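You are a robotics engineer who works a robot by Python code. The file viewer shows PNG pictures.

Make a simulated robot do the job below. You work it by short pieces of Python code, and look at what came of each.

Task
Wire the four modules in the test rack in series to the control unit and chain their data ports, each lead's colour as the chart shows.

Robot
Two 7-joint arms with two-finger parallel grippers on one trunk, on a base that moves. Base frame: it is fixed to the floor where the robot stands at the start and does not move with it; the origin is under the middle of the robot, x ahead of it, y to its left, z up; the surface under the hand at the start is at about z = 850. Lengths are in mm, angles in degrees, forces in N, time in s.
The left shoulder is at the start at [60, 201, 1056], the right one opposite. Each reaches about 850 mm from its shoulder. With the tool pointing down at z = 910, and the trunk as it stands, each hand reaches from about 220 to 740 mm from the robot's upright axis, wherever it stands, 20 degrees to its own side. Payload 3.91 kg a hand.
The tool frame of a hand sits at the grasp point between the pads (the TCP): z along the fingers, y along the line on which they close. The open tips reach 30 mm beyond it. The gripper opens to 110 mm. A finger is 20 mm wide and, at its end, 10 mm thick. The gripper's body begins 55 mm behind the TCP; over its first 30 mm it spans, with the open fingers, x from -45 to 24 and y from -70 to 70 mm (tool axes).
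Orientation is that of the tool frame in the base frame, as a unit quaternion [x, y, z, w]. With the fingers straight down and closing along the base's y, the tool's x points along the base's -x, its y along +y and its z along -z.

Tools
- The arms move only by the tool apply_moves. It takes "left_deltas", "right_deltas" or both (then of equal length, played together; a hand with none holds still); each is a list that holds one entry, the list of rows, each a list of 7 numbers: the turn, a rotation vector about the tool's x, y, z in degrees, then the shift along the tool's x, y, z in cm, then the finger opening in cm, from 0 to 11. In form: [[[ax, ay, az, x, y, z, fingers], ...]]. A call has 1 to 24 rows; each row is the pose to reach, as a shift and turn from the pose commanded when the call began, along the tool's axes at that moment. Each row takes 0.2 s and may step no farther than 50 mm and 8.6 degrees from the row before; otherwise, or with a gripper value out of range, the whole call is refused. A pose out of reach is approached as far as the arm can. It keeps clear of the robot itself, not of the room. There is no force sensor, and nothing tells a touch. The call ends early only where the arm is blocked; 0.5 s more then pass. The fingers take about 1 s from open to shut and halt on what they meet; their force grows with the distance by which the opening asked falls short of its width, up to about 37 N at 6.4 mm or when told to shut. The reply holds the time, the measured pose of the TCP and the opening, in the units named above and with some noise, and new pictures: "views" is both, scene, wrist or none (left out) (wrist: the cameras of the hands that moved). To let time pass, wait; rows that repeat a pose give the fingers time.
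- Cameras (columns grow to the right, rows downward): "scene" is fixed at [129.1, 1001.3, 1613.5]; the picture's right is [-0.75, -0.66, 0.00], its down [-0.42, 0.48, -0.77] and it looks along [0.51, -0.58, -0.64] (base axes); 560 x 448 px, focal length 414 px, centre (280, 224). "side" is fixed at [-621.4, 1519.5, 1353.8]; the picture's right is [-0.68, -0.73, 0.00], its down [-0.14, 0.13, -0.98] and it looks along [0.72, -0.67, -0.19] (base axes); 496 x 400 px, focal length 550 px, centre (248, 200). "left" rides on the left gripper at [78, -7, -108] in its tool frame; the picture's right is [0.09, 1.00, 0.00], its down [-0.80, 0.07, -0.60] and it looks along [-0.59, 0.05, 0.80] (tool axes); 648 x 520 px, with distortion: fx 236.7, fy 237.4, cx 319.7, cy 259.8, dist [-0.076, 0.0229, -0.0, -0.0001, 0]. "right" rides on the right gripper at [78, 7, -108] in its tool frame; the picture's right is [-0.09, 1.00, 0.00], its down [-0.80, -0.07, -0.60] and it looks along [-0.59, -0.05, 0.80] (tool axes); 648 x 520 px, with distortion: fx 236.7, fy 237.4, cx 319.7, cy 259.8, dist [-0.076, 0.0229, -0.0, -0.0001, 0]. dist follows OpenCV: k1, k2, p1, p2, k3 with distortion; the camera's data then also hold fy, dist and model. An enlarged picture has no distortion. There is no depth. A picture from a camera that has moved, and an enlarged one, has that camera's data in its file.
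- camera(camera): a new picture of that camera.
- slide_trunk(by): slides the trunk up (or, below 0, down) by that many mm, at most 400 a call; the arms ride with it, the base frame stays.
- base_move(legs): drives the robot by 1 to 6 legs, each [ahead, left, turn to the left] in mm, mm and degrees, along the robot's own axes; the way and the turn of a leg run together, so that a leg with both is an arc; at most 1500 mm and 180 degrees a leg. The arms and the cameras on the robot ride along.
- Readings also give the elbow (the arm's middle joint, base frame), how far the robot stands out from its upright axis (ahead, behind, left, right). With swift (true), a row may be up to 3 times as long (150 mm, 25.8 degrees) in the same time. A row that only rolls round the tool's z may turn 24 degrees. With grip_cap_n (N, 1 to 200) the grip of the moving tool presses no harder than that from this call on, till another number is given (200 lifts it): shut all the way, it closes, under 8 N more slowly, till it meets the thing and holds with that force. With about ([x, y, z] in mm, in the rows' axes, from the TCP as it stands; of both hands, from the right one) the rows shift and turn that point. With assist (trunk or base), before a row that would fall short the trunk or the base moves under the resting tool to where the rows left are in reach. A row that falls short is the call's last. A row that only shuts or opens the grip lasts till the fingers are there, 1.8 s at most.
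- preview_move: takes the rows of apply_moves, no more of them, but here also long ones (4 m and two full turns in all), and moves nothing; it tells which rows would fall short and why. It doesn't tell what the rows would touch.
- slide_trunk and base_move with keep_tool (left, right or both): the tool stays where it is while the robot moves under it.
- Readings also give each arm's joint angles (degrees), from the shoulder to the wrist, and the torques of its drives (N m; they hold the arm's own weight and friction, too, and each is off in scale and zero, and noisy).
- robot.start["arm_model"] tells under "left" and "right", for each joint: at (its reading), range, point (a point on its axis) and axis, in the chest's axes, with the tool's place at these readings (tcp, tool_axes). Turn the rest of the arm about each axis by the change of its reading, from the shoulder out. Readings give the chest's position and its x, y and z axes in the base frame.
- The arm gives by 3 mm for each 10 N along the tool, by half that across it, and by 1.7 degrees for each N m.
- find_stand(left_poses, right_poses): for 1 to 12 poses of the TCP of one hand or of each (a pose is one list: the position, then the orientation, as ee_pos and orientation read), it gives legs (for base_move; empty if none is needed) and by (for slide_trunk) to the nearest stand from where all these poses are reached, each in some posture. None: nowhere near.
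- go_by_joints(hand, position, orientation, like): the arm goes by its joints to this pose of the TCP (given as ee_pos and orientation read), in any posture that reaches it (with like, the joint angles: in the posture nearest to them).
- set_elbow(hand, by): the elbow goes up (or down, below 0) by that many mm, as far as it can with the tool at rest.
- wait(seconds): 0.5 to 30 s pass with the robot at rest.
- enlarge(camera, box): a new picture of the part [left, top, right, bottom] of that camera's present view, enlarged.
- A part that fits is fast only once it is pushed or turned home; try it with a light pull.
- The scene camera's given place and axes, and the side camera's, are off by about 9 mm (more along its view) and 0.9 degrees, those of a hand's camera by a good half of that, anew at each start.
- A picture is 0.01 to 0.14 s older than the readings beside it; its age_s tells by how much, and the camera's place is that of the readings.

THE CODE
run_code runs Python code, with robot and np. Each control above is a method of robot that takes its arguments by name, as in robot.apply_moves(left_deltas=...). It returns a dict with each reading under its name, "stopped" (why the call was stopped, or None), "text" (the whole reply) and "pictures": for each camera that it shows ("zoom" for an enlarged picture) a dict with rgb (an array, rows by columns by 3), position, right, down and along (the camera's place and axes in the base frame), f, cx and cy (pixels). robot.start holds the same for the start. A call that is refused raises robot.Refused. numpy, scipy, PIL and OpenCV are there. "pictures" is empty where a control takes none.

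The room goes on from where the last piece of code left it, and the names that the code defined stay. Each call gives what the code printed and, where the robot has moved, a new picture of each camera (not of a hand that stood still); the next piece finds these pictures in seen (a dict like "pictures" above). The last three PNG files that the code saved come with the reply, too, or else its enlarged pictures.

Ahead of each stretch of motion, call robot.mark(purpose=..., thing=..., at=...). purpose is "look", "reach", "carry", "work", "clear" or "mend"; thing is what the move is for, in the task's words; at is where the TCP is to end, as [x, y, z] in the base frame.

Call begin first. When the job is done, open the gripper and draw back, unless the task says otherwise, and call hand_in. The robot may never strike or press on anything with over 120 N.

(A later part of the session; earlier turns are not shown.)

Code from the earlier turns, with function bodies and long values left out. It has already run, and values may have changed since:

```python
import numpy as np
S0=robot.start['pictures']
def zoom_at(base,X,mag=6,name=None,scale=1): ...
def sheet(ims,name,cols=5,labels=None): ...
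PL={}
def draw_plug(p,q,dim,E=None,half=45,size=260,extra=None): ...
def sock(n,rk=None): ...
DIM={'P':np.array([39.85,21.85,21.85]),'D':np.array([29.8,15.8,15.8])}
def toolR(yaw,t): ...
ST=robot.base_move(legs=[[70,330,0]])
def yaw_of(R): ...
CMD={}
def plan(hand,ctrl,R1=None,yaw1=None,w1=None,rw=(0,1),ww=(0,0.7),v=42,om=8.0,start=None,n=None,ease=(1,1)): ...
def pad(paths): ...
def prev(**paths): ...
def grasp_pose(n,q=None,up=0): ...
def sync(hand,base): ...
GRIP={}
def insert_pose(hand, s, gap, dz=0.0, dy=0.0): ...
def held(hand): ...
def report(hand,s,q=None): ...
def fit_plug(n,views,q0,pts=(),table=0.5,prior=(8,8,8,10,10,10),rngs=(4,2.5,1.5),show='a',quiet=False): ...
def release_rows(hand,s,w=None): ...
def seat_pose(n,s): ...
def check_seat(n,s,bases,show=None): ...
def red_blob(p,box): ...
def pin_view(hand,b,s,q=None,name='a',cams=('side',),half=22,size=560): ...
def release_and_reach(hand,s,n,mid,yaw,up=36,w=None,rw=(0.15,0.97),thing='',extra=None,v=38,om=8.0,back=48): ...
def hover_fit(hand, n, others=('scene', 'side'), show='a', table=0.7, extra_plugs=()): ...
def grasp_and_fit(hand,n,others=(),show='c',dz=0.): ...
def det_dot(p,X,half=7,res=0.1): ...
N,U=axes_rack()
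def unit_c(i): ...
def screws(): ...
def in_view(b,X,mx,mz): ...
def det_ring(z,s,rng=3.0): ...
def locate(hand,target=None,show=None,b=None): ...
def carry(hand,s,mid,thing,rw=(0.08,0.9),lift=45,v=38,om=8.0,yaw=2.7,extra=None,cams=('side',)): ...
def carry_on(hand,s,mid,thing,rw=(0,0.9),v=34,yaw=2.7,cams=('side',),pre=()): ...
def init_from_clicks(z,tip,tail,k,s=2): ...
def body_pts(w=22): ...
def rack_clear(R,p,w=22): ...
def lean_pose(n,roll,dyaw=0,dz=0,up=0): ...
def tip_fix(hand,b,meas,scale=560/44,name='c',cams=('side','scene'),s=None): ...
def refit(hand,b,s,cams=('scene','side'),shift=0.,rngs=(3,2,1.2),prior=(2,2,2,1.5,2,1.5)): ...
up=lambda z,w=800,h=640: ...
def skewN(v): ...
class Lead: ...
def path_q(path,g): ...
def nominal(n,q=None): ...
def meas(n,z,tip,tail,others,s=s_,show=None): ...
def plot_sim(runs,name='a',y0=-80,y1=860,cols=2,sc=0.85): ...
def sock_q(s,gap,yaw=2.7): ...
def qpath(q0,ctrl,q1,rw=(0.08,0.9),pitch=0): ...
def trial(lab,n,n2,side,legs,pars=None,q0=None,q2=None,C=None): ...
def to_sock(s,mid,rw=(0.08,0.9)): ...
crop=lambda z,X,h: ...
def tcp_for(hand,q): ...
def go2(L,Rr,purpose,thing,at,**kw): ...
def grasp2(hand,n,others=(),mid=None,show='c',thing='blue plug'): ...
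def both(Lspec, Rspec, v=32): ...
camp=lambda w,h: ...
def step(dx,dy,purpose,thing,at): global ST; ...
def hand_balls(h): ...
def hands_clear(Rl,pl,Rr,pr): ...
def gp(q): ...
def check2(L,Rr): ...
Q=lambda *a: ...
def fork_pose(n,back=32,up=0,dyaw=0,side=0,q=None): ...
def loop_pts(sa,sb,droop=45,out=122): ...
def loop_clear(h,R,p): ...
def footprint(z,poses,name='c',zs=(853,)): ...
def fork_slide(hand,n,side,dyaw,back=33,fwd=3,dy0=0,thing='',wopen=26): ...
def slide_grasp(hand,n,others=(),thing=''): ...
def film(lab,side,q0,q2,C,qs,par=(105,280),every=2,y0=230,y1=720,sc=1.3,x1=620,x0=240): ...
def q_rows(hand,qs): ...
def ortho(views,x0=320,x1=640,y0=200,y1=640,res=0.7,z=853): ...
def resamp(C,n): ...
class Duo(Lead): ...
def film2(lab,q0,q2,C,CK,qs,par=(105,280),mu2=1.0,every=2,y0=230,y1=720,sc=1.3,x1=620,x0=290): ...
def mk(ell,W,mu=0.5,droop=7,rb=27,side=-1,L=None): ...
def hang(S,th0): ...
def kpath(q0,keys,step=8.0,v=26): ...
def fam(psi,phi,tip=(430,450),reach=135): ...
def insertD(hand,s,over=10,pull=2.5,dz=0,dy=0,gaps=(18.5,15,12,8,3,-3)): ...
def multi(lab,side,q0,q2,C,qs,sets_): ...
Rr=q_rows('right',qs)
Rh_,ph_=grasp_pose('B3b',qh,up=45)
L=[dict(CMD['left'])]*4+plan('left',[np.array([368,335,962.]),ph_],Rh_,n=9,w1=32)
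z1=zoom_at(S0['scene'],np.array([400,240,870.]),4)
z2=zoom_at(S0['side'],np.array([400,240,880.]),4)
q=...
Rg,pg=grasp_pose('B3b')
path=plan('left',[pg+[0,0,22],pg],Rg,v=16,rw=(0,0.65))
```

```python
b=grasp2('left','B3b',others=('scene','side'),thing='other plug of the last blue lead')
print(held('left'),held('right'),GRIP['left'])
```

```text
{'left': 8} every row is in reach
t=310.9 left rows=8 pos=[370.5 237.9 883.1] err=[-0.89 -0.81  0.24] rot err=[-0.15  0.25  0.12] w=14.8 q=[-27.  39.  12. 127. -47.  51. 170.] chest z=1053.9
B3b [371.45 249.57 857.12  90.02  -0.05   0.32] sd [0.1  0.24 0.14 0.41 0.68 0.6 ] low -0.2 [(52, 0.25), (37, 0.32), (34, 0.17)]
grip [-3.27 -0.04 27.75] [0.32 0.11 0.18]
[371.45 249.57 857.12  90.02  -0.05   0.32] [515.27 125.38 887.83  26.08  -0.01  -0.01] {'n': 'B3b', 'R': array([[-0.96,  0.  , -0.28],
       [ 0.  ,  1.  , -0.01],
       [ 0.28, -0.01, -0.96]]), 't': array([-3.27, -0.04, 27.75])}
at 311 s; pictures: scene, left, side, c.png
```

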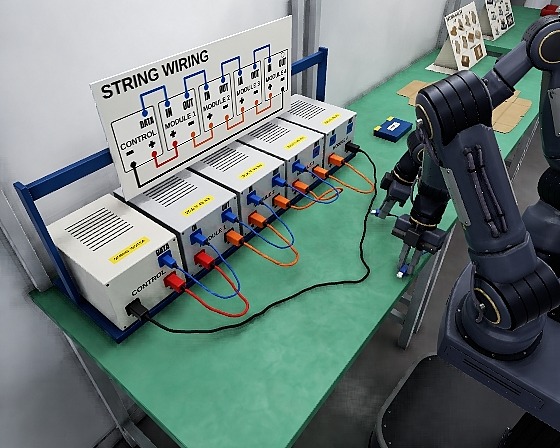

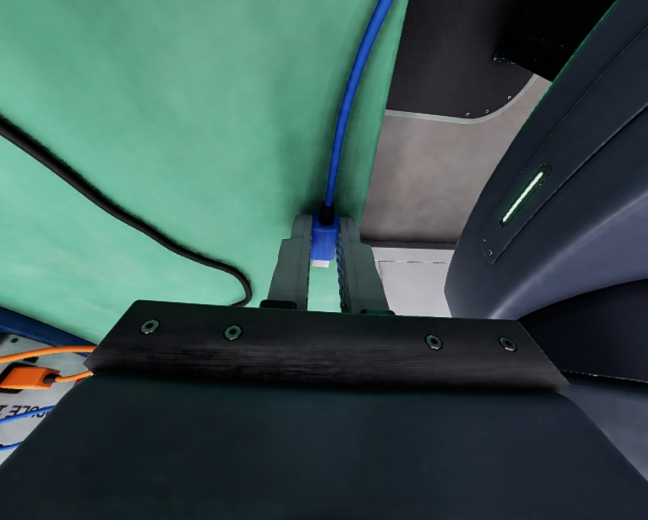

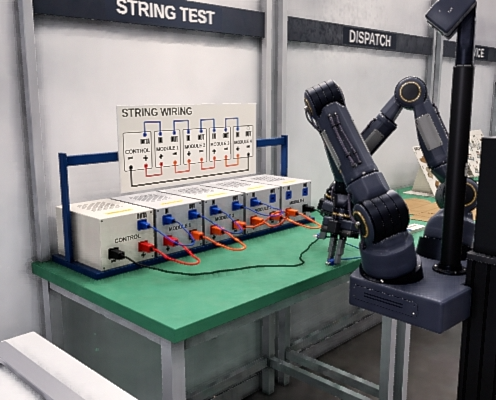

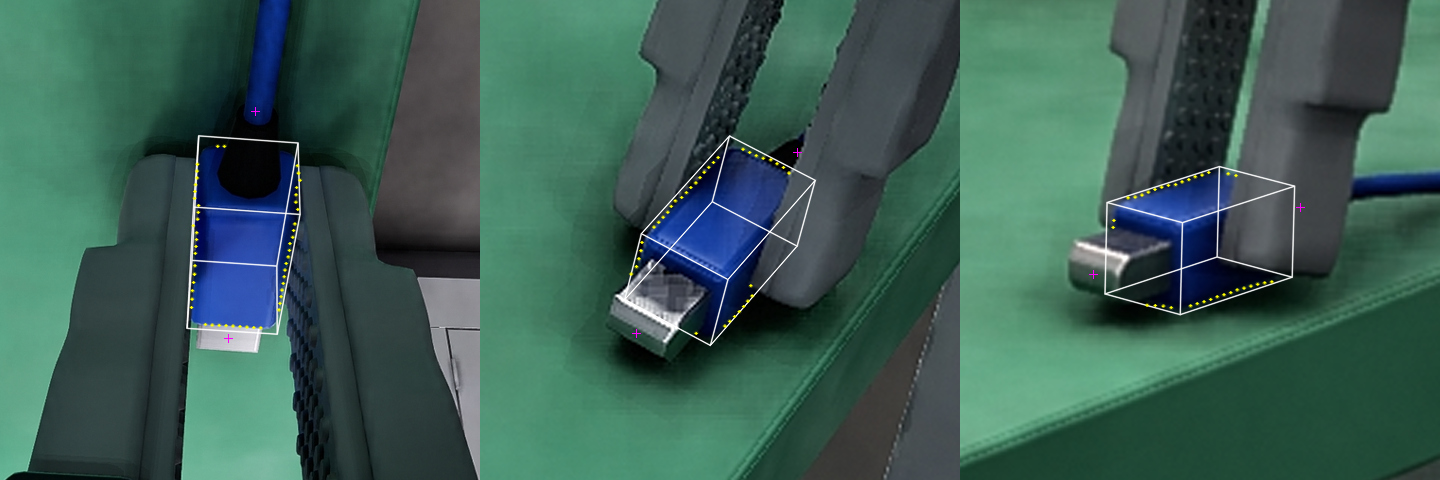

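```python
Rl,pl=insert_pose('left','3O',21); print(pl,yaw_of(Rl),sock('3O'),sock('4I'))
qw=np.array([695,-50,1000,-2,0,0.]); Rw,pw=tcp_for('right',qw); print(pw)
Ls=dict(ctrl=[np.array([385,232,940.]),np.array([480,170,1005.]),pl-N*45+[0,0,5],pl],R1=Rl,rw=(0.03,0.7))
Rs=dict(ctrl=[np.array([525,95,965.]),np.array([590,5,1022.]),pw-N*30+[0,2,2],pw],R1=Rw,rw=(0.1,0.8))
L,Rr=both(Ls,Rs,v=34)
check2(L,Rr)
for a,b_ in zip(L,Rr): print(a['p'].round(),round(a['yaw']),b_['p'].round(),round(b_['yaw']))
r=prev(left=L,right=Rr)
```

```text
[ 717.7   104.19 1004.8 ] 2.532422091009453 [764.39 106.19 979.05] [768.66  16.28 979.05]
[ 684.17  -49.55 1025.59]
spacing [178, 172, 166, 163, 161, 161, 161, 163, 165, 166, 167, 166, 160, 156, 155, 157, 158]
clear [21, 20, 20, 22, 21, 23, 26, 31, 35, 38, 41, 40, 39, 37, 34, 34, 35]
tails [161, 156, 152, 150, 149, 150, 152, 155, 158, 161, 163, 163, 159, 155, 154, 155, 157]
[377. 236. 899.] 89 [508. 117. 920.] 26
[390. 228. 924.] 83 [514. 109. 933.] 26
[406. 219. 943.] 75 [522.  99. 947.] 25
[422. 210. 956.] 68 [530.  88. 960.] 23
[438. 201. 965.] 60 [539.  76. 971.] 20
[454. 193. 973.] 53 [549.  63. 981.] 17
[470. 185. 980.] 45 [559.  50. 990.] 14
[487. 177. 985.] 38 [570.  37. 998.] 11
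[504. 169. 990.] 31 [ 581.   24. 1005.] 8
[523. 160. 994.] 23 [ 593.   10. 1011.] 5
[544. 152. 998.] 16 [ 606.   -3. 1016.] 2
[ 569.  142. 1001.] 8 [ 619.  -16. 1020.] 0
[ 604.  129. 1005.] 3 [ 633.  -28. 1023.] -2
[ 641.  117. 1007.] 3 [ 649.  -38. 1025.] -2
[ 679.  108. 1007.] 3 [ 666.  -46. 1026.] -2
[ 706.  104. 1006.] 3 [ 679.  -49. 1026.] -2
[ 718.  104. 1005.] 3 [ 684.  -50. 1026.] -2
{'left': 17, 'right': 17} every row is in reach
at 311 s; pictures: scene, side
```

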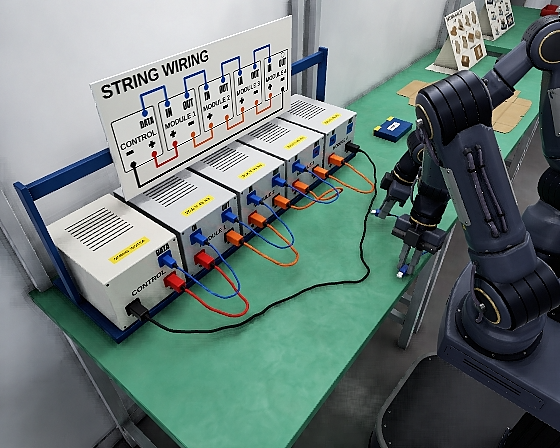

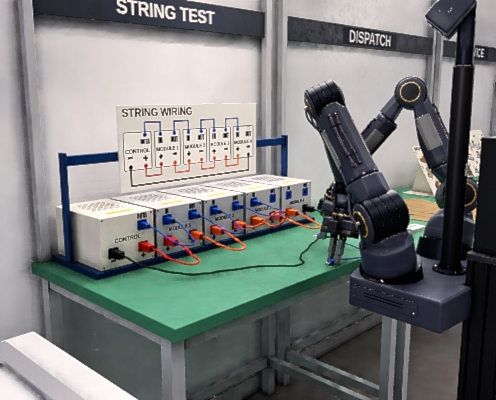

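```python
r=go2(L,Rr,'carry','last blue lead to module 3 OUT',pl)
print(ST['stopped'])
b=locate('left','3O'); sync('left',b); report('left','3O'); q=refit('left',b,'3O',cams=('scene','side'),rngs=(1.5,1.0),prior=(1,)*6)
```

```text
{'left': 17, 'right': 17} every row is in reach
t=315.5 left rows=17 pos=[ 715.5  104.3 1006.2] err=[-2.2   0.11  1.4 ] rot err=[-0.3   0.01  0.16] w=14.8 q=[-20.  64.  26.  47. -51.  74.  47.] chest z=1052.0
t=315.5 right rows=17 pos=[ 684.1  -49.  1026.1] err=[-0.07  0.55  0.51] rot err=[ 0.05 -0.2  -0.26] w=14.7 q=[-20.  37. -22.  76.  -9.  54.   8.] chest z=1052.0
None
left99 [ 0.02 -0.   -0.01 -0.67  0.11 -0.34] sd [0.3  0.34 0.32] {'4I': 0.2, '4O': 0.1, 's2Rt': 0.3, 's2Rb': 0.3, 's3Rb': 0.1, 's4Lb': 0.2, 'ring': 0.2}
sync left [-1.79 -0.15  0.77] [-0.3  -0.1   0.14]
tip (N,U,z) [-10.3   -0.06   1.18] front [-23.3   -0.1    1.16] ang [ 0.18 -0.08 -0.38]
B3b [727.45 104.42 979.59   2.99   0.26  -0.49] sd [0.23 0.14 0.21 0.69 0.74 0.87] low 122.2 [(53, 0.21), (25, 0.1), (20, 0.2)]
grip [-4.26  0.09 28.66] [0.21 0.45 0.28]
tip (N,U,z) [-9.09  0.11  0.41] front [-22.09   0.05   0.47] ang [ 0.27  0.26 -0.49]
at 316 s; pictures: scene, right, left, side, c.png, a.png
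```

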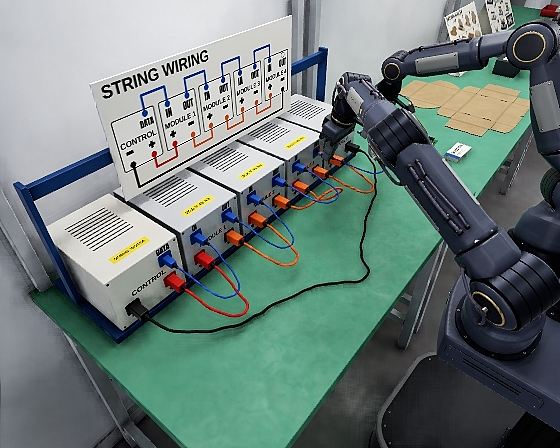

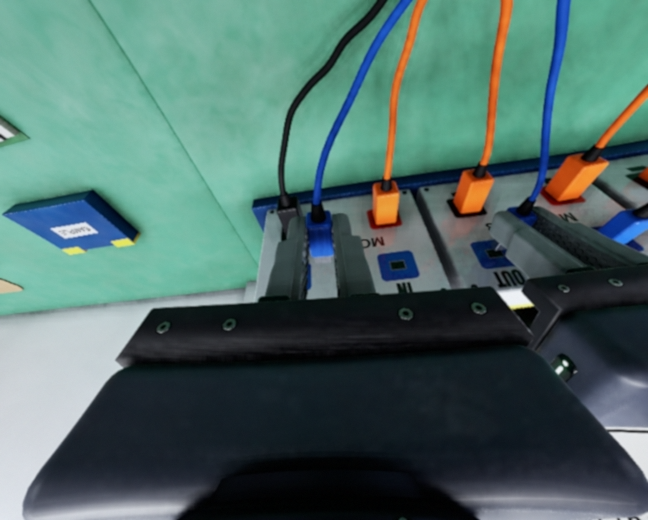

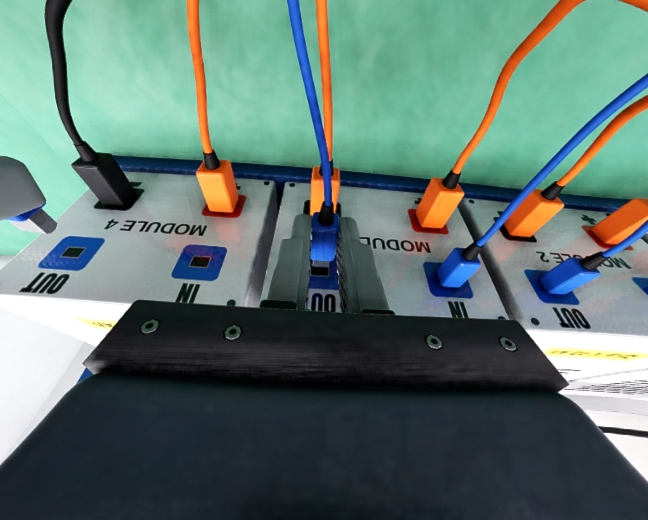

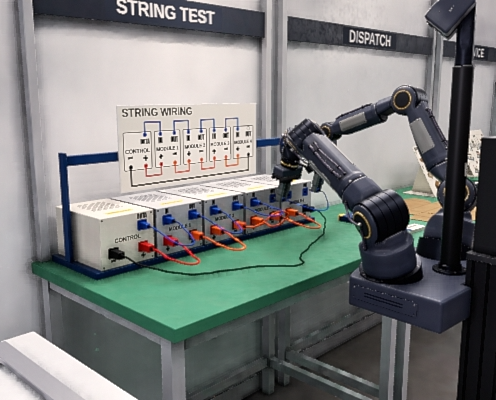

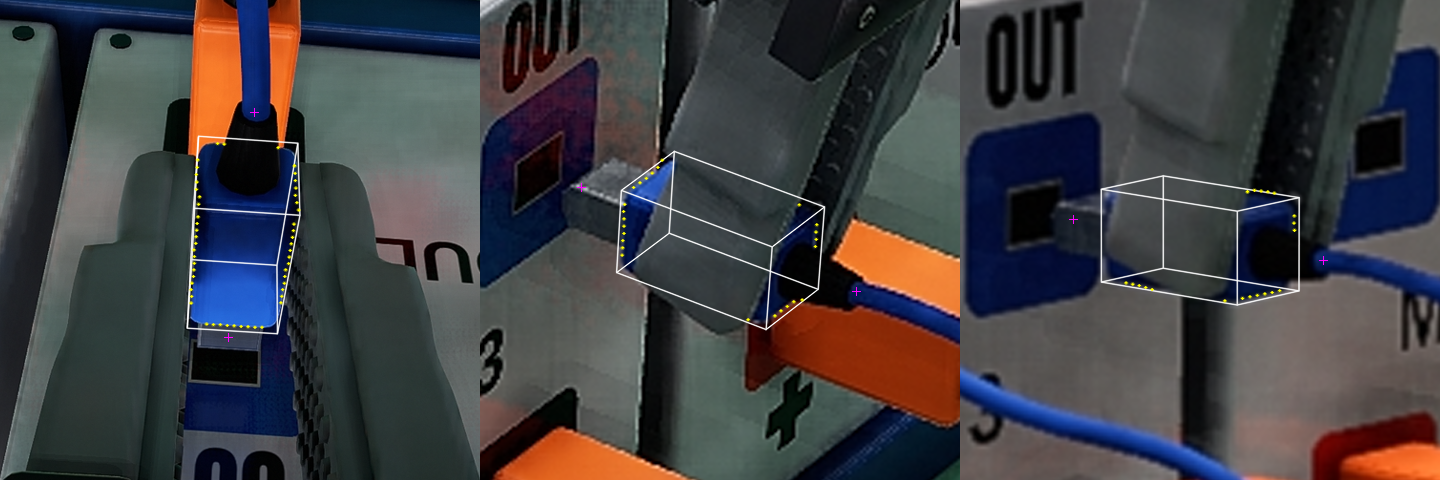

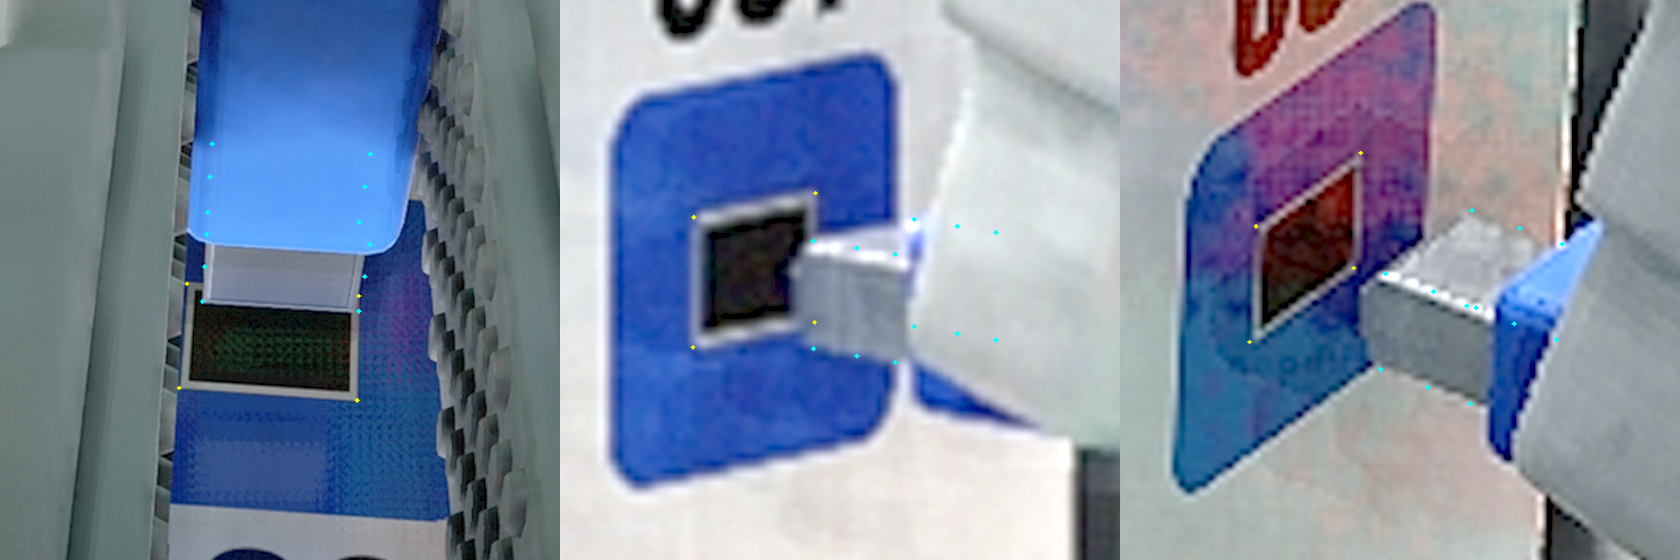

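```python
b=insertD('left','3O')
print(ST['stopped'])
```

```text
{'left': 10} every row is in reach
t=317.9 left rows=10 pos=[ 737.9  106.8 1005.2] err=[ 3.09  1.95 -0.13] rot err=[ 0.03 -0.22 -0.38] w=14.8 q=[-20.  67.  25.  40. -51.  76.  42.] chest z=1053.6
left100 [-0.01 -0.02 -0.02 -0.32 -0.42 -0.48] sd [0.32 0.49 0.32] {'4I': 0.2, 's2Rt': 0.1, 's2Rb': 0.4, 's3Lt': 0.2, 's3Rb': 0.1, 's4Lt': 0.5, 's4Lb': 0.1}
tool vs cmd (N,U,z) [1.92 0.47 0.09] [ 0.05 -0.38 -0.4 ]
tip (N,U,z) [12.6   0.2   0.36] front [-0.4   0.29  0.27] ang [-0.4  -0.38  0.03]
None
at 318 s; pictures: scene, left, side, b.png
```

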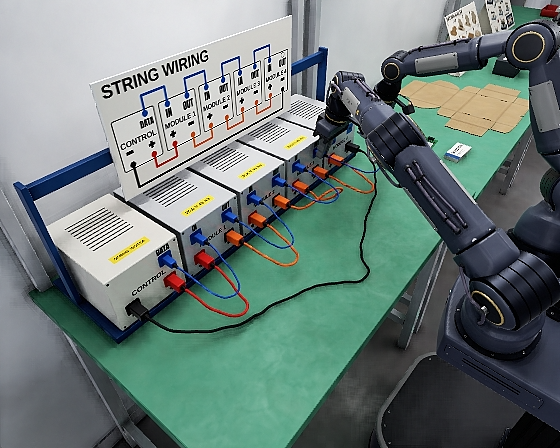

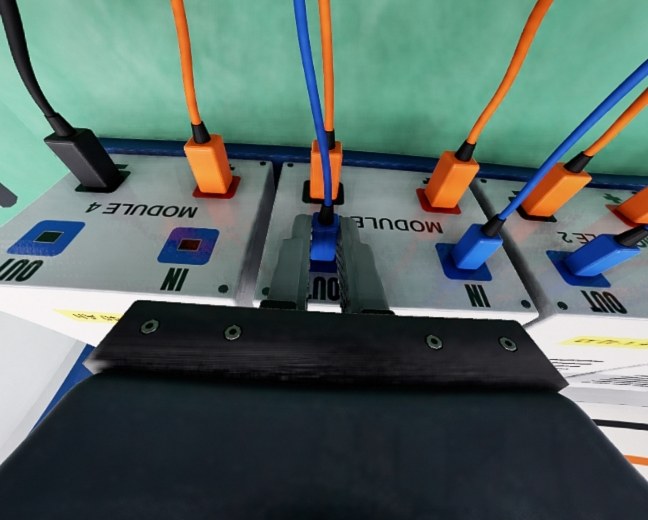

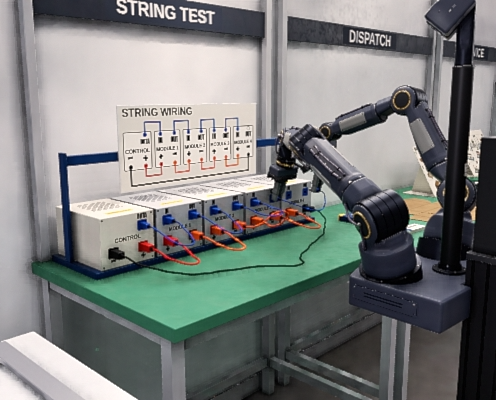

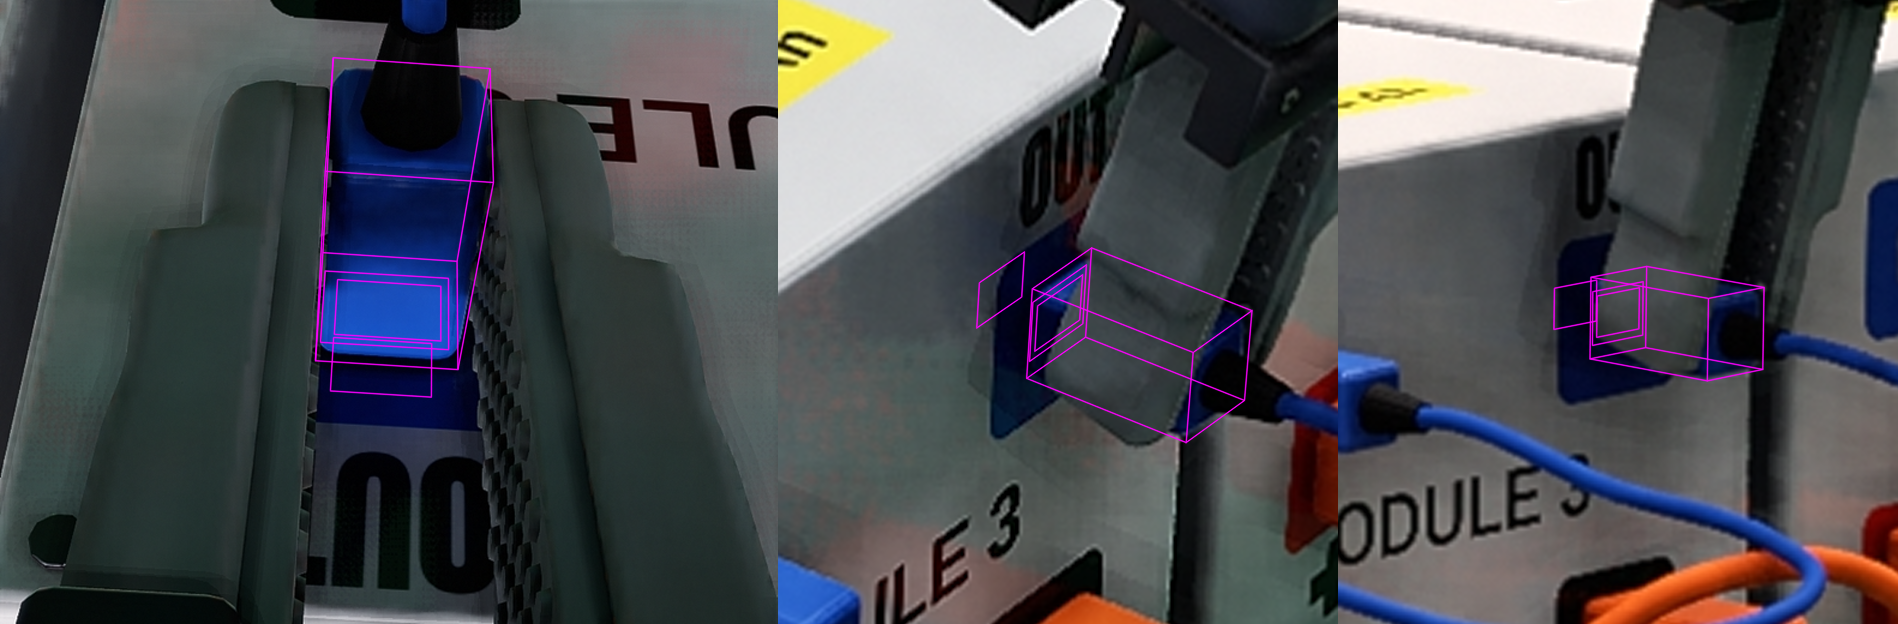

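```python
rel=release_rows('left','3O'); s0=rel[-1]; zt=s0['R'][:,2]
pe=np.array([410,420,1010.]); Re=toolR(15,16)
L=rel+plan('left',[s0['p']-zt*50,s0['p']-zt*62+np.array([-55,70,8.]),np.array([520,320,1045.]),pe],Re,start=s0,v=40,w1=36,rw=(0.3,1))
Rr_,pr_=insert_pose('right','4I',21)
best=None
for k in (4,5,6,7):
    Rr=[dict(CMD['right'])]*k+plan('right',[pr_-N*22+[0,-12,6],pr_],Rr_,v=22)
    P_=pad({'left':L,'right':Rr}); print(k,len(L),len(Rr),[hands_clear(a['R'],a['p'],b_['R'],b_['p']) for a,b_ in zip(P_['left'],P_['right'])])
for a in L: print(a['p'].round(),round(a['yaw']),a['w'])
```

```text
4 16 10 [36, 36, 37, 51, 69, 85, 101, 123, 154, 190, 228, 264, 299, 334, 359, 369]
5 16 11 [36, 36, 37, 51, 76, 98, 115, 133, 158, 191, 228, 264, 299, 334, 359, 369]
6 16 12 [36, 36, 37, 51, 76, 105, 128, 146, 167, 194, 228, 264, 299, 334, 359, 369]
7 16 13 [36, 36, 37, 51, 76, 105, 135, 158, 179, 203, 231, 265, 299, 334, 359, 369]
[ 737.  105. 1005.] 2 0
[ 737.  105. 1005.] 2 30.0
[ 731.  106. 1022.] 2 30.180529690292623
[ 713.  120. 1046.] 2 30.63748416563079
[ 687.  146. 1058.] 2 31.329258159388928
[ 660.  175. 1061.] 2 32.13411110946477
[ 633.  204. 1060.] 3 32.995644646875895
[ 606.  232. 1058.] 4 33.85745690358637
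[ 578.  260. 1054.] 6 34.66315162006494
[ 551.  288. 1048.] 7 35.356310506541945
[ 523.  315. 1042.] 9 35.88056207306794
[ 495.  341. 1035.] 11 36.0
[ 467.  368. 1027.] 13 36.0
[ 438.  394. 1019.] 14 36.0
[ 419.  412. 1013.] 15 36.0
[ 410.  420. 1010.] 15 36.0
at 318 s; pictures: none, as the robot has not moved
```

```python
Rr=[dict(CMD['right'])]*5+plan('right',[pr_-N*22+[0,-12,6],pr_],Rr_,n=9)
r=go2(L,Rr,'carry','last blue plug to module 4 IN',pr_)
print(ST['stopped'])
b=locate('right','4I'); sync('right',b); report('right','4I'); q=refit('right',b,'4I',cams=('scene','side'),rngs=(1.5,1.0),prior=(1,)*6)
```

```text
{'left': 16, 'right': 16} every row is in reach
t=322.6 left rows=16 pos=[ 411.1  420.8 1010.6] err=[1.1 0.8 0.6] rot err=[ 0.26 -0.08 -0.23] w=36.0 q=[ 19.  -8.  20. 131. -31.  44.  33.] chest z=1053.8
t=322.6 right rows=16 pos=[ 721.2   13.7 1004.5] err=[-0.77 -0.44 -0.13] rot err=[-0.14  0.02 -0.38] w=14.7 q=[-21.  47. -19.  66.  -9.  56.   8.] chest z=1053.8
None
right101 [ 0.05  0.07  0.02 -0.8   0.02 -1.06] sd [0.51 0.48 0.42] {'4O': 0.2, 's3Rb': 0.2, 's4Lb': 0.3, 'ring': 0.4}
sync right [-0.96  0.51 -0.29] [-0.16 -0.15 -0.16]
tip (N,U,z) [-9.07  0.19 -0.23] front [-22.07   0.25  -0.26] ang [-0.25 -0.13 -0.2 ]
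B3a [732.03  14.75 978.74   2.44  -0.02  -0.13] sd [0.28 0.14 0.29 0.62 0.82 0.87] low 121.5 [(54, 0.17), (23, 0.08)]
grip [-3.61 -0.21 27.69] [ 0.04  0.23 -0.1 ]
tip (N,U,z) [-8.76  0.07 -0.29] front [-21.76   0.13  -0.3 ] ang [-0.28 -0.02 -0.13]
at 323 s; pictures: scene, right, left, side, c.png, a.png
```

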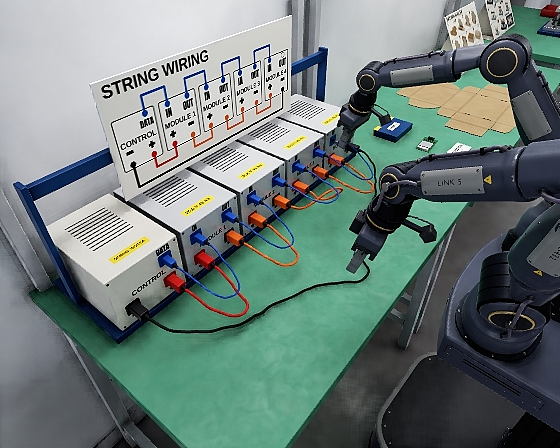

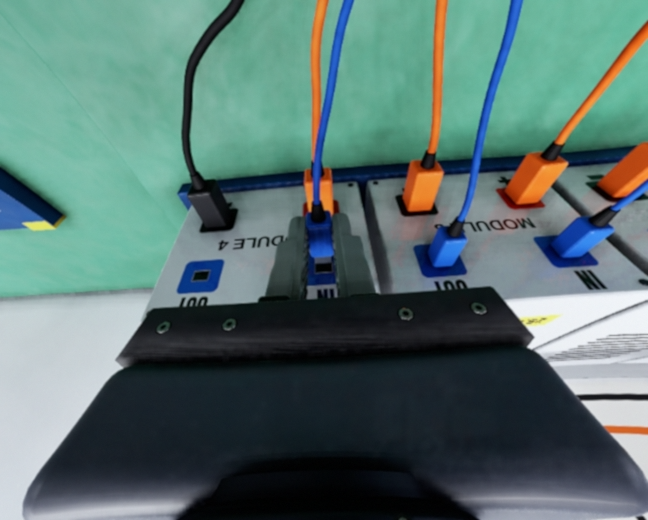

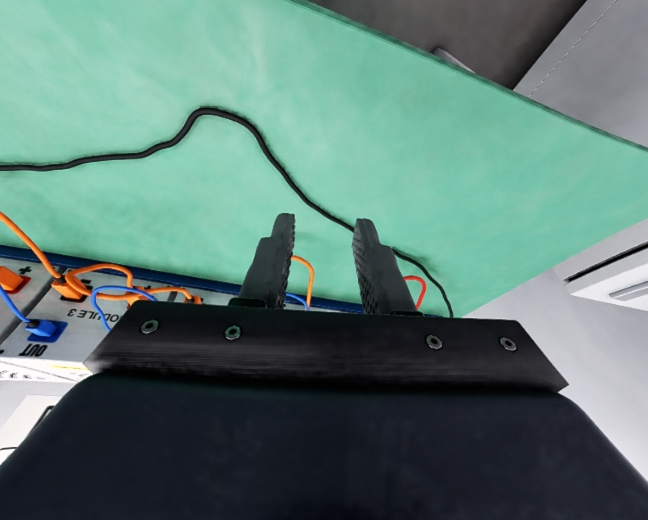

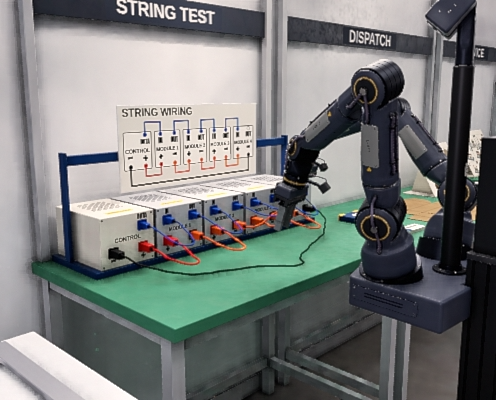

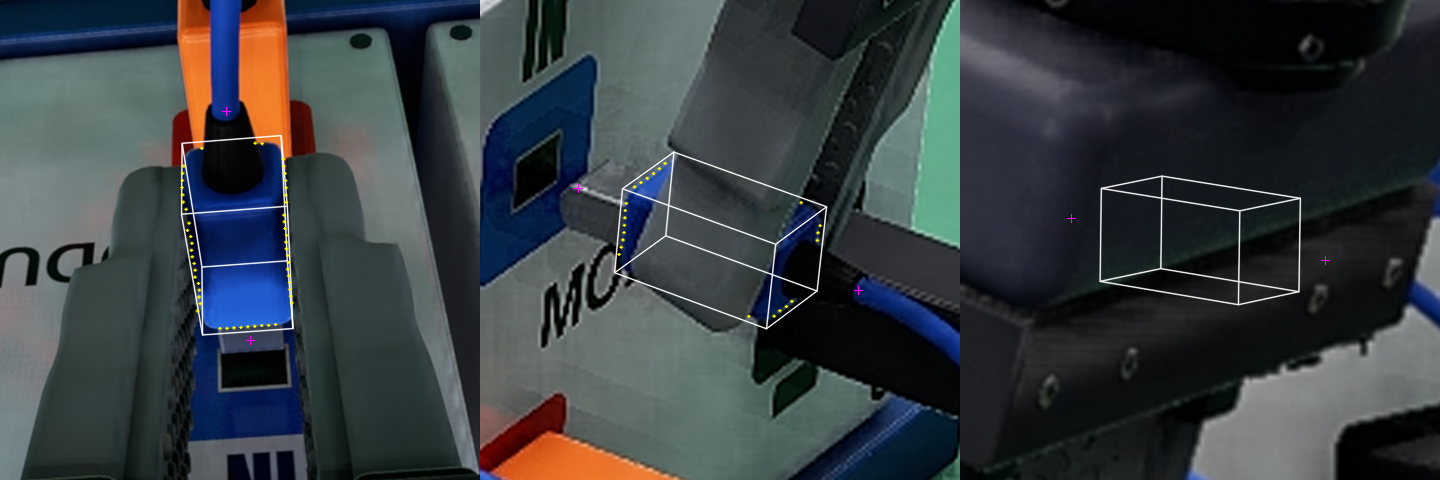

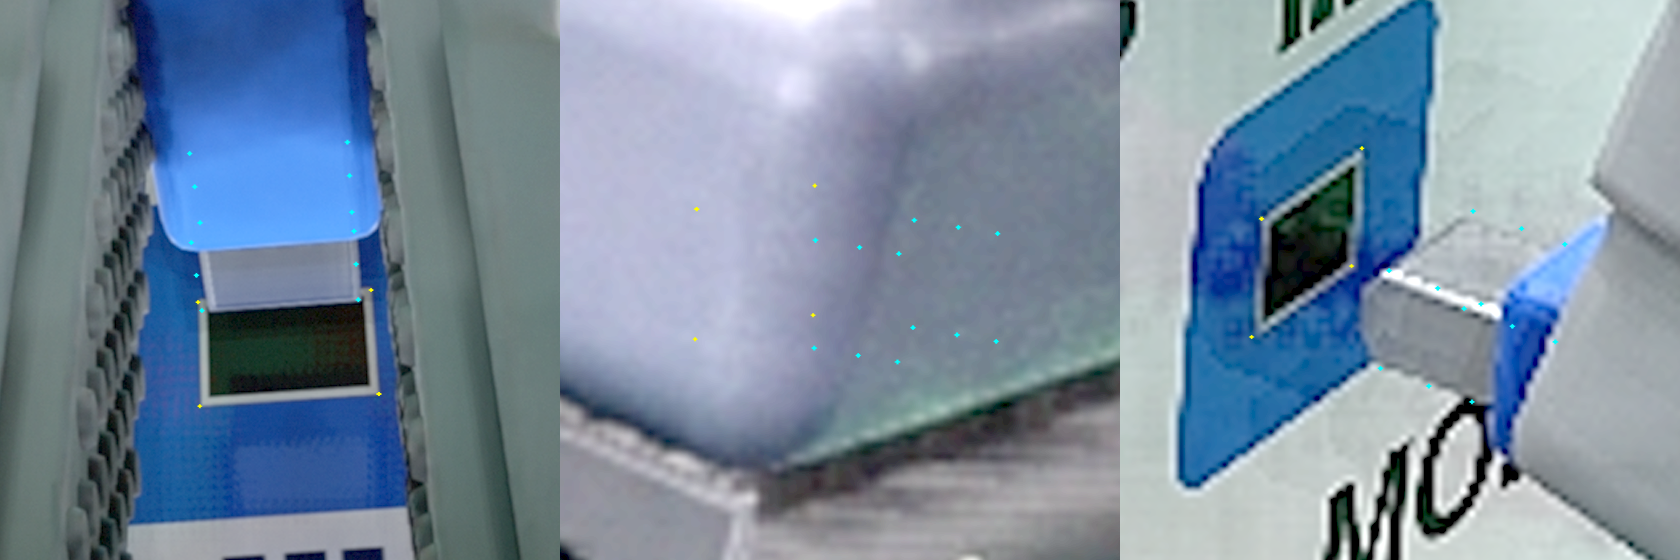

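```python
b=insertD('right','4I')
print(ST['stopped'])
```

```text
{'right': 10} every row is in reach
t=325.0 right rows=10 pos=[ 743.    15.6 1005.7] err=[2.93 0.47 1.08] rot err=[ 0.07 -0.09  0.19] w=14.7 q=[-20.  51. -18.  59.  -8.  58.   7.] chest z=1054.2
right102 [ 0.03  0.04 -0.05 -0.77 -0.35 -1.  ] sd [0.4  0.52 0.37] {'4O': 0.4, 's3Rt': 0.3, 's3Rb': 0.2, 's4Lb': 0.1, 's4Rt': 0.2}
tool vs cmd (N,U,z) [2.19 0.03 0.19] [ 0.03 -0.17  0.08]
tip (N,U,z) [12.76  0.1   0.31] front [-0.24  0.08  0.27] ang [ 0.08 -0.17  0.02]
None
at 325 s; pictures: scene, right, side, b.png
```

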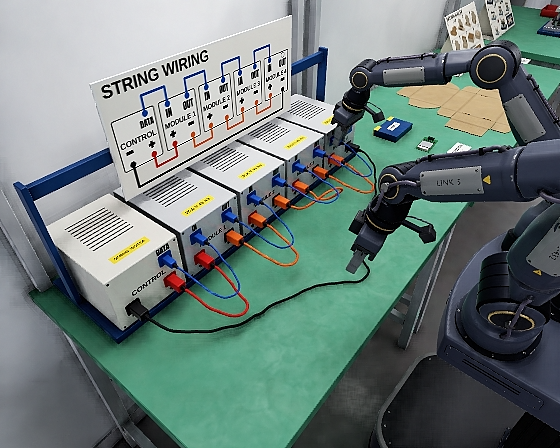

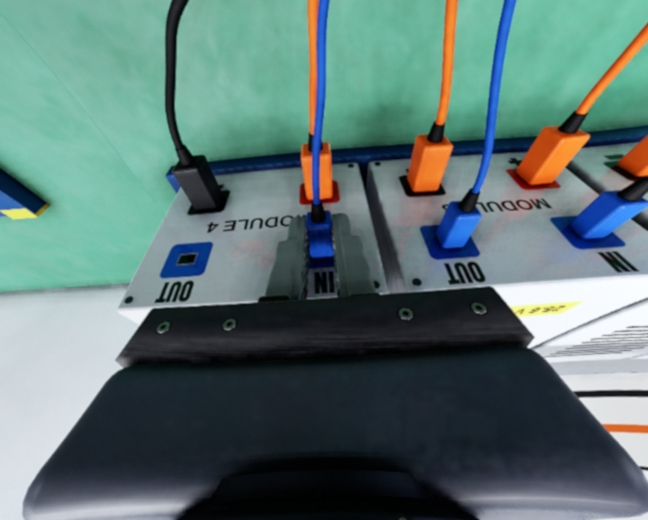

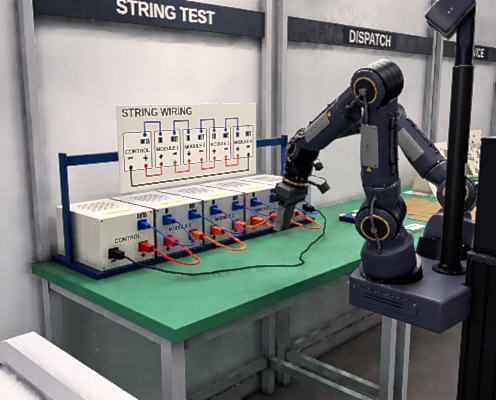

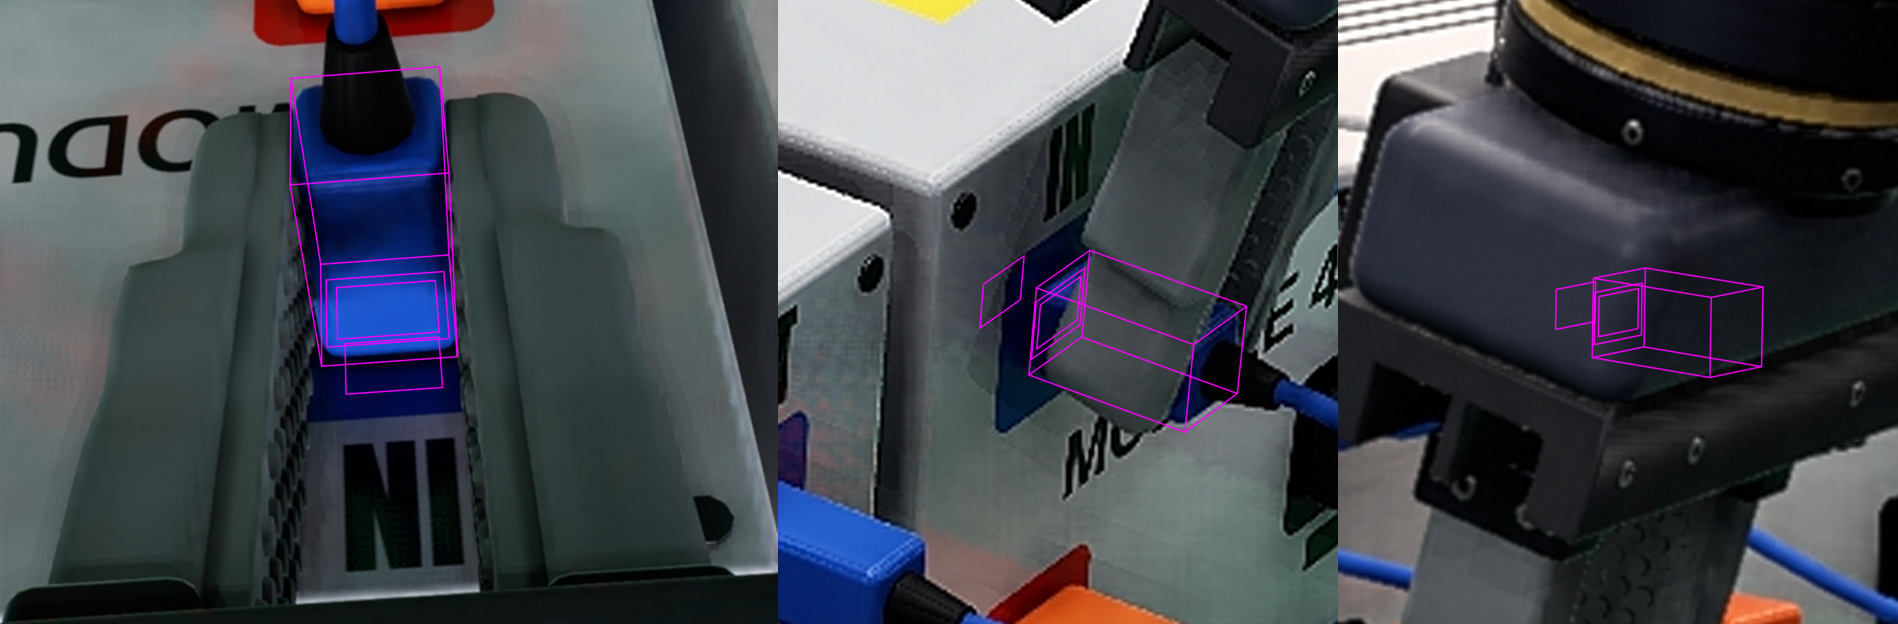

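```python
ALL=[('Kb','C-'),('Rb','C+'),('Ra','1+'),('O3a','1-'),('O3b','2+'),('O2b','2-'),('O2a','3+'),('O1a','3-'),('O1b','4+'),('Ka','4-'),('B4a','CD'),('B4b','1I'),('B1b','1O'),('B1a','2I'),('B2a','2O'),('B2b','3I'),('B3b','3O'),('B3a','4I')]
for n,s in ALL[:-1]:
    bs=[S0['scene']]+([S0['side']] if s[0] in 'C12' or s in('3+','3I') else [])
    try: check_seat(n,s,bs)
    except Exception as e: print(s,'err',e)
```

```text
C- offset from seated (N,U,z) [ 0.28 -0.18  0.  ] angles [ 0.01 -0.02 -0.7 ] inliers 82
C+ offset from seated (N,U,z) [-0.04  0.17  0.12] angles [-0.77  0.83 -0.22] inliers 122
1+ offset from seated (N,U,z) [ 0.11  0.22 -0.06] angles [-0.85  0.63  0.3 ] inliers 115
1- offset from seated (N,U,z) [0.24 0.14 0.39] angles [ 0.41 -0.32  0.71] inliers 123
2+ offset from seated (N,U,z) [-0.14  0.22 -0.03] angles [-0.23  0.26 -0.1 ] inliers 102
2- offset from seated (N,U,z) [0.03 0.02 0.37] angles [0.42 0.06 0.49] inliers 126
3+ offset from seated (N,U,z) [-0.36  0.61 -0.01] angles [-0.28  0.09 -2.52] inliers 83
3- offset from seated (N,U,z) [ 0.06  0.1  -0.09] angles [-0.01 -0.42  0.28] inliers 57
4+ offset from seated (N,U,z) [ 0.11 -0.05  0.06] angles [-0.06 -0.06  0.96] inliers 63
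4- offset from seated (N,U,z) [ 0.57  0.05 -0.12] angles [-0.13 -0.22  2.59] inliers 66
CD offset from seated (N,U,z) [ 0.38  0.41 -0.08] angles [-0.27  0.01 -1.02] inliers 49
1I offset from seated (N,U,z) [-0.73  0.01  0.31] angles [-0.31  0.29 -0.18] inliers 65
1O offset from seated (N,U,z) [0.28 0.17 0.07] angles [-0.31  0.13 -1.29] inliers 56
2I offset from seated (N,U,z) [0.43 0.27 0.02] angles [-0.26  0.11 -0.47] inliers 57
2O offset from seated (N,U,z) [0.32 0.05 0.25] angles [-0.12  0.48 -0.8 ] inliers 60
3I offset from seated (N,U,z) [-0.04  0.1   0.19] angles [-0.33  0.22 -0.22] inliers 69
3O offset from seated (N,U,z) [ 0.27  0.02 -0.04] angles [-0.12 -0.05 -1.23] inliers 42
at 325 s; pictures: 1432_zoom.png, 1433_zoom.png, 1434_zoom.png
```

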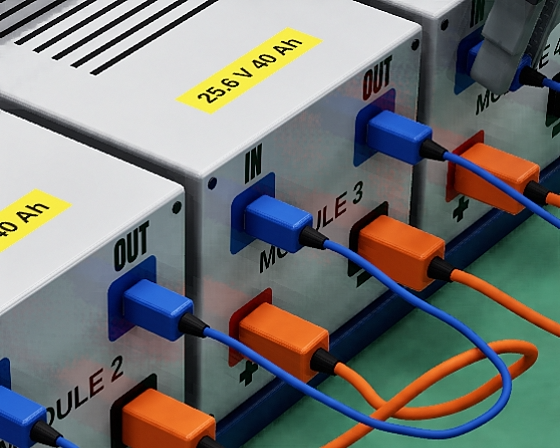

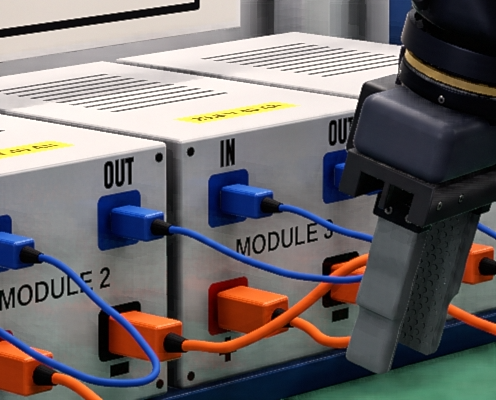

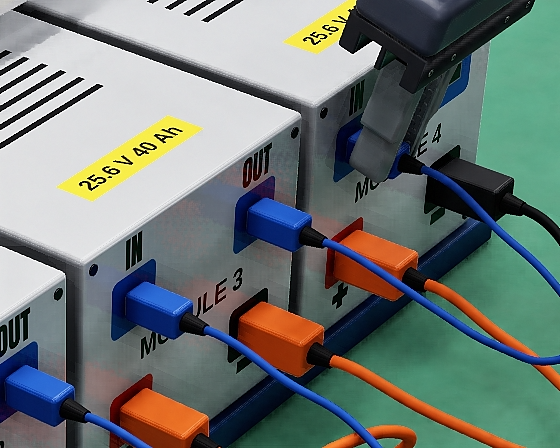

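```python
ims=[]
for cam in ('scene','side'):
    for n,s in (('B4a','CD'),('B4b','1I'),('B1b','1O'),('B1a','2I')):
        q0=seat_pose(n,s); z=zoom_at(S0[cam],q0[:3],6)
        ims.append(draw_plug(z,q0,DIM['D'],[],half=34,size=490))
sheet(ims,'a',4)
for cam in ('scene','side'):
    for n,s in (('B4a','CD'),('B4b','1I'),('B1b','1O'),('B1a','2I'),('B2a','2O'),('B2b','3I')):
        print(cam,end=' '); check_seat(n,s,[S0[cam]])
```

```text
scene CD offset from seated (N,U,z) [ 0.3   0.37 -0.19] angles [-0.25 -0.11 -1.12] inliers 29
scene 1I offset from seated (N,U,z) [-0.47 -0.1   0.06] angles [-0.06  0.01 -0.1 ] inliers 40
scene 1O offset from seated (N,U,z) [ 0.25  0.06 -0.07] angles [-0.31 -0.05 -1.18] inliers 37
scene 2I offset from seated (N,U,z) [ 0.49  0.15 -0.16] angles [-0.15 -0.12  0.19] inliers 37
scene 2O offset from seated (N,U,z) [ 0.41 -0.1   0.08] angles [0.   0.16 0.09] inliers 38
scene 3I offset from seated (N,U,z) [ 0.06 -0.04  0.03] angles [-0.17  0.03 -0.36] inliers 47
side CD offset from seated (N,U,z) [ 1.06  0.05 -0.14] angles [-0.08 -0.12  0.08] inliers 19
side 1I offset from seated (N,U,z) [-0.66 -0.13  0.31] angles [-0.29  0.28 -0.12] inliers 25
side 1O offset from seated (N,U,z) [ 1.01 -0.04  0.07] angles [-0.01  0.06 -0.1 ] inliers 19
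side 2I offset from seated (N,U,z) [ 1.12 -0.02  0.  ] angles [-0.01  0.04  0.21] inliers 19
side 2O offset from seated (N,U,z) [ 0.81 -0.1   0.26] angles [-0.01  0.34 -0.49] inliers 23
side 3I offset from seated (N,U,z) [ 0.2  -0.06  0.19] angles [-0.13  0.14  0.09] inliers 22
at 325 s; pictures: a.png
```

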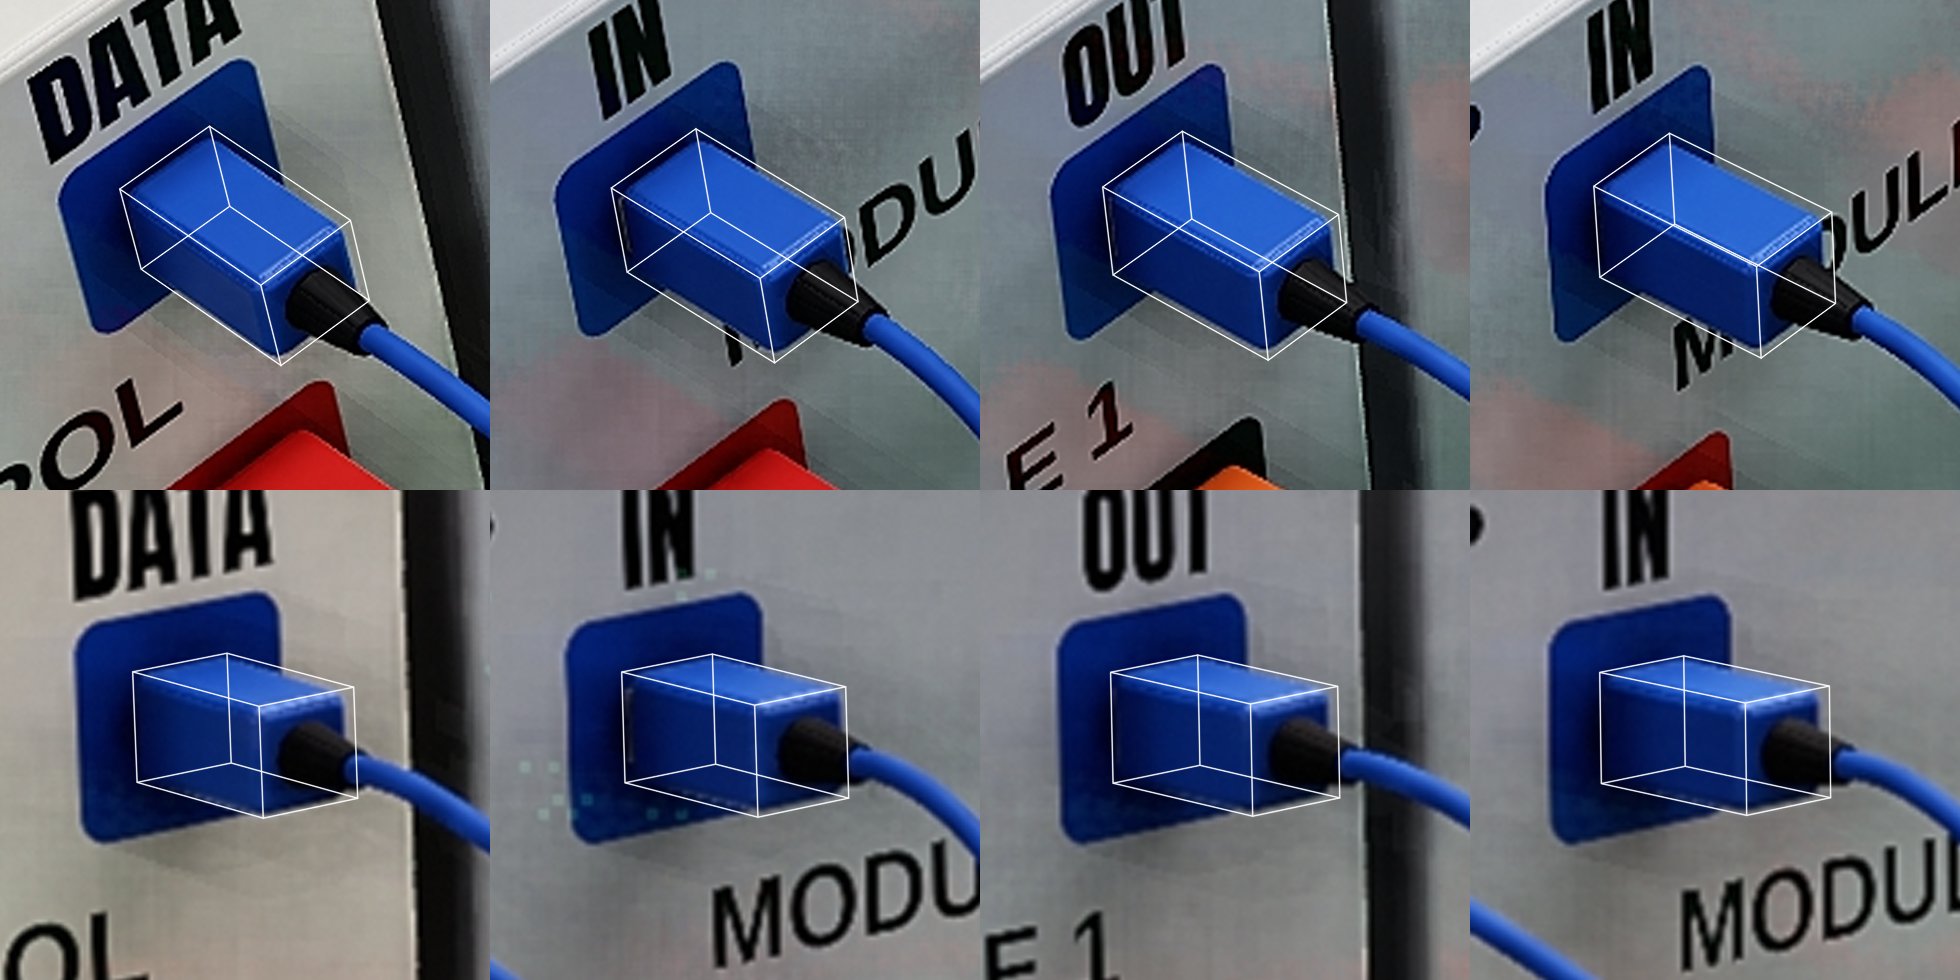

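```python
ims=[]
for cam in ('scene','side'):
    for n,s in (('B1a','2I'),('B2a','2O'),('B2b','3I'),('B3b','3O')):
        q0=seat_pose(n,s); z=zoom_at(S0[cam],q0[:3],6)
        ims.append(draw_plug(z,q0,DIM['D'],[],half=34,size=490))
sheet(ims,'a',4)
ims=[]
for n,s in ALL[:10]:
    q0=seat_pose(n,s); z=zoom_at(S0['scene'],q0[:3],6)
    ims.append(draw_plug(z,q0,DIM['P'],[],half=42,size=396))
for n,s in ALL[:10]:
    q0=seat_pose(n,s); z=zoom_at(S0['side'],q0[:3],6)
    ims.append(draw_plug(z,q0,DIM['P'],[],half=42,size=396))
sheet(ims,'b',5)
```

```text
at 325 s; pictures: a.png, b.png
```

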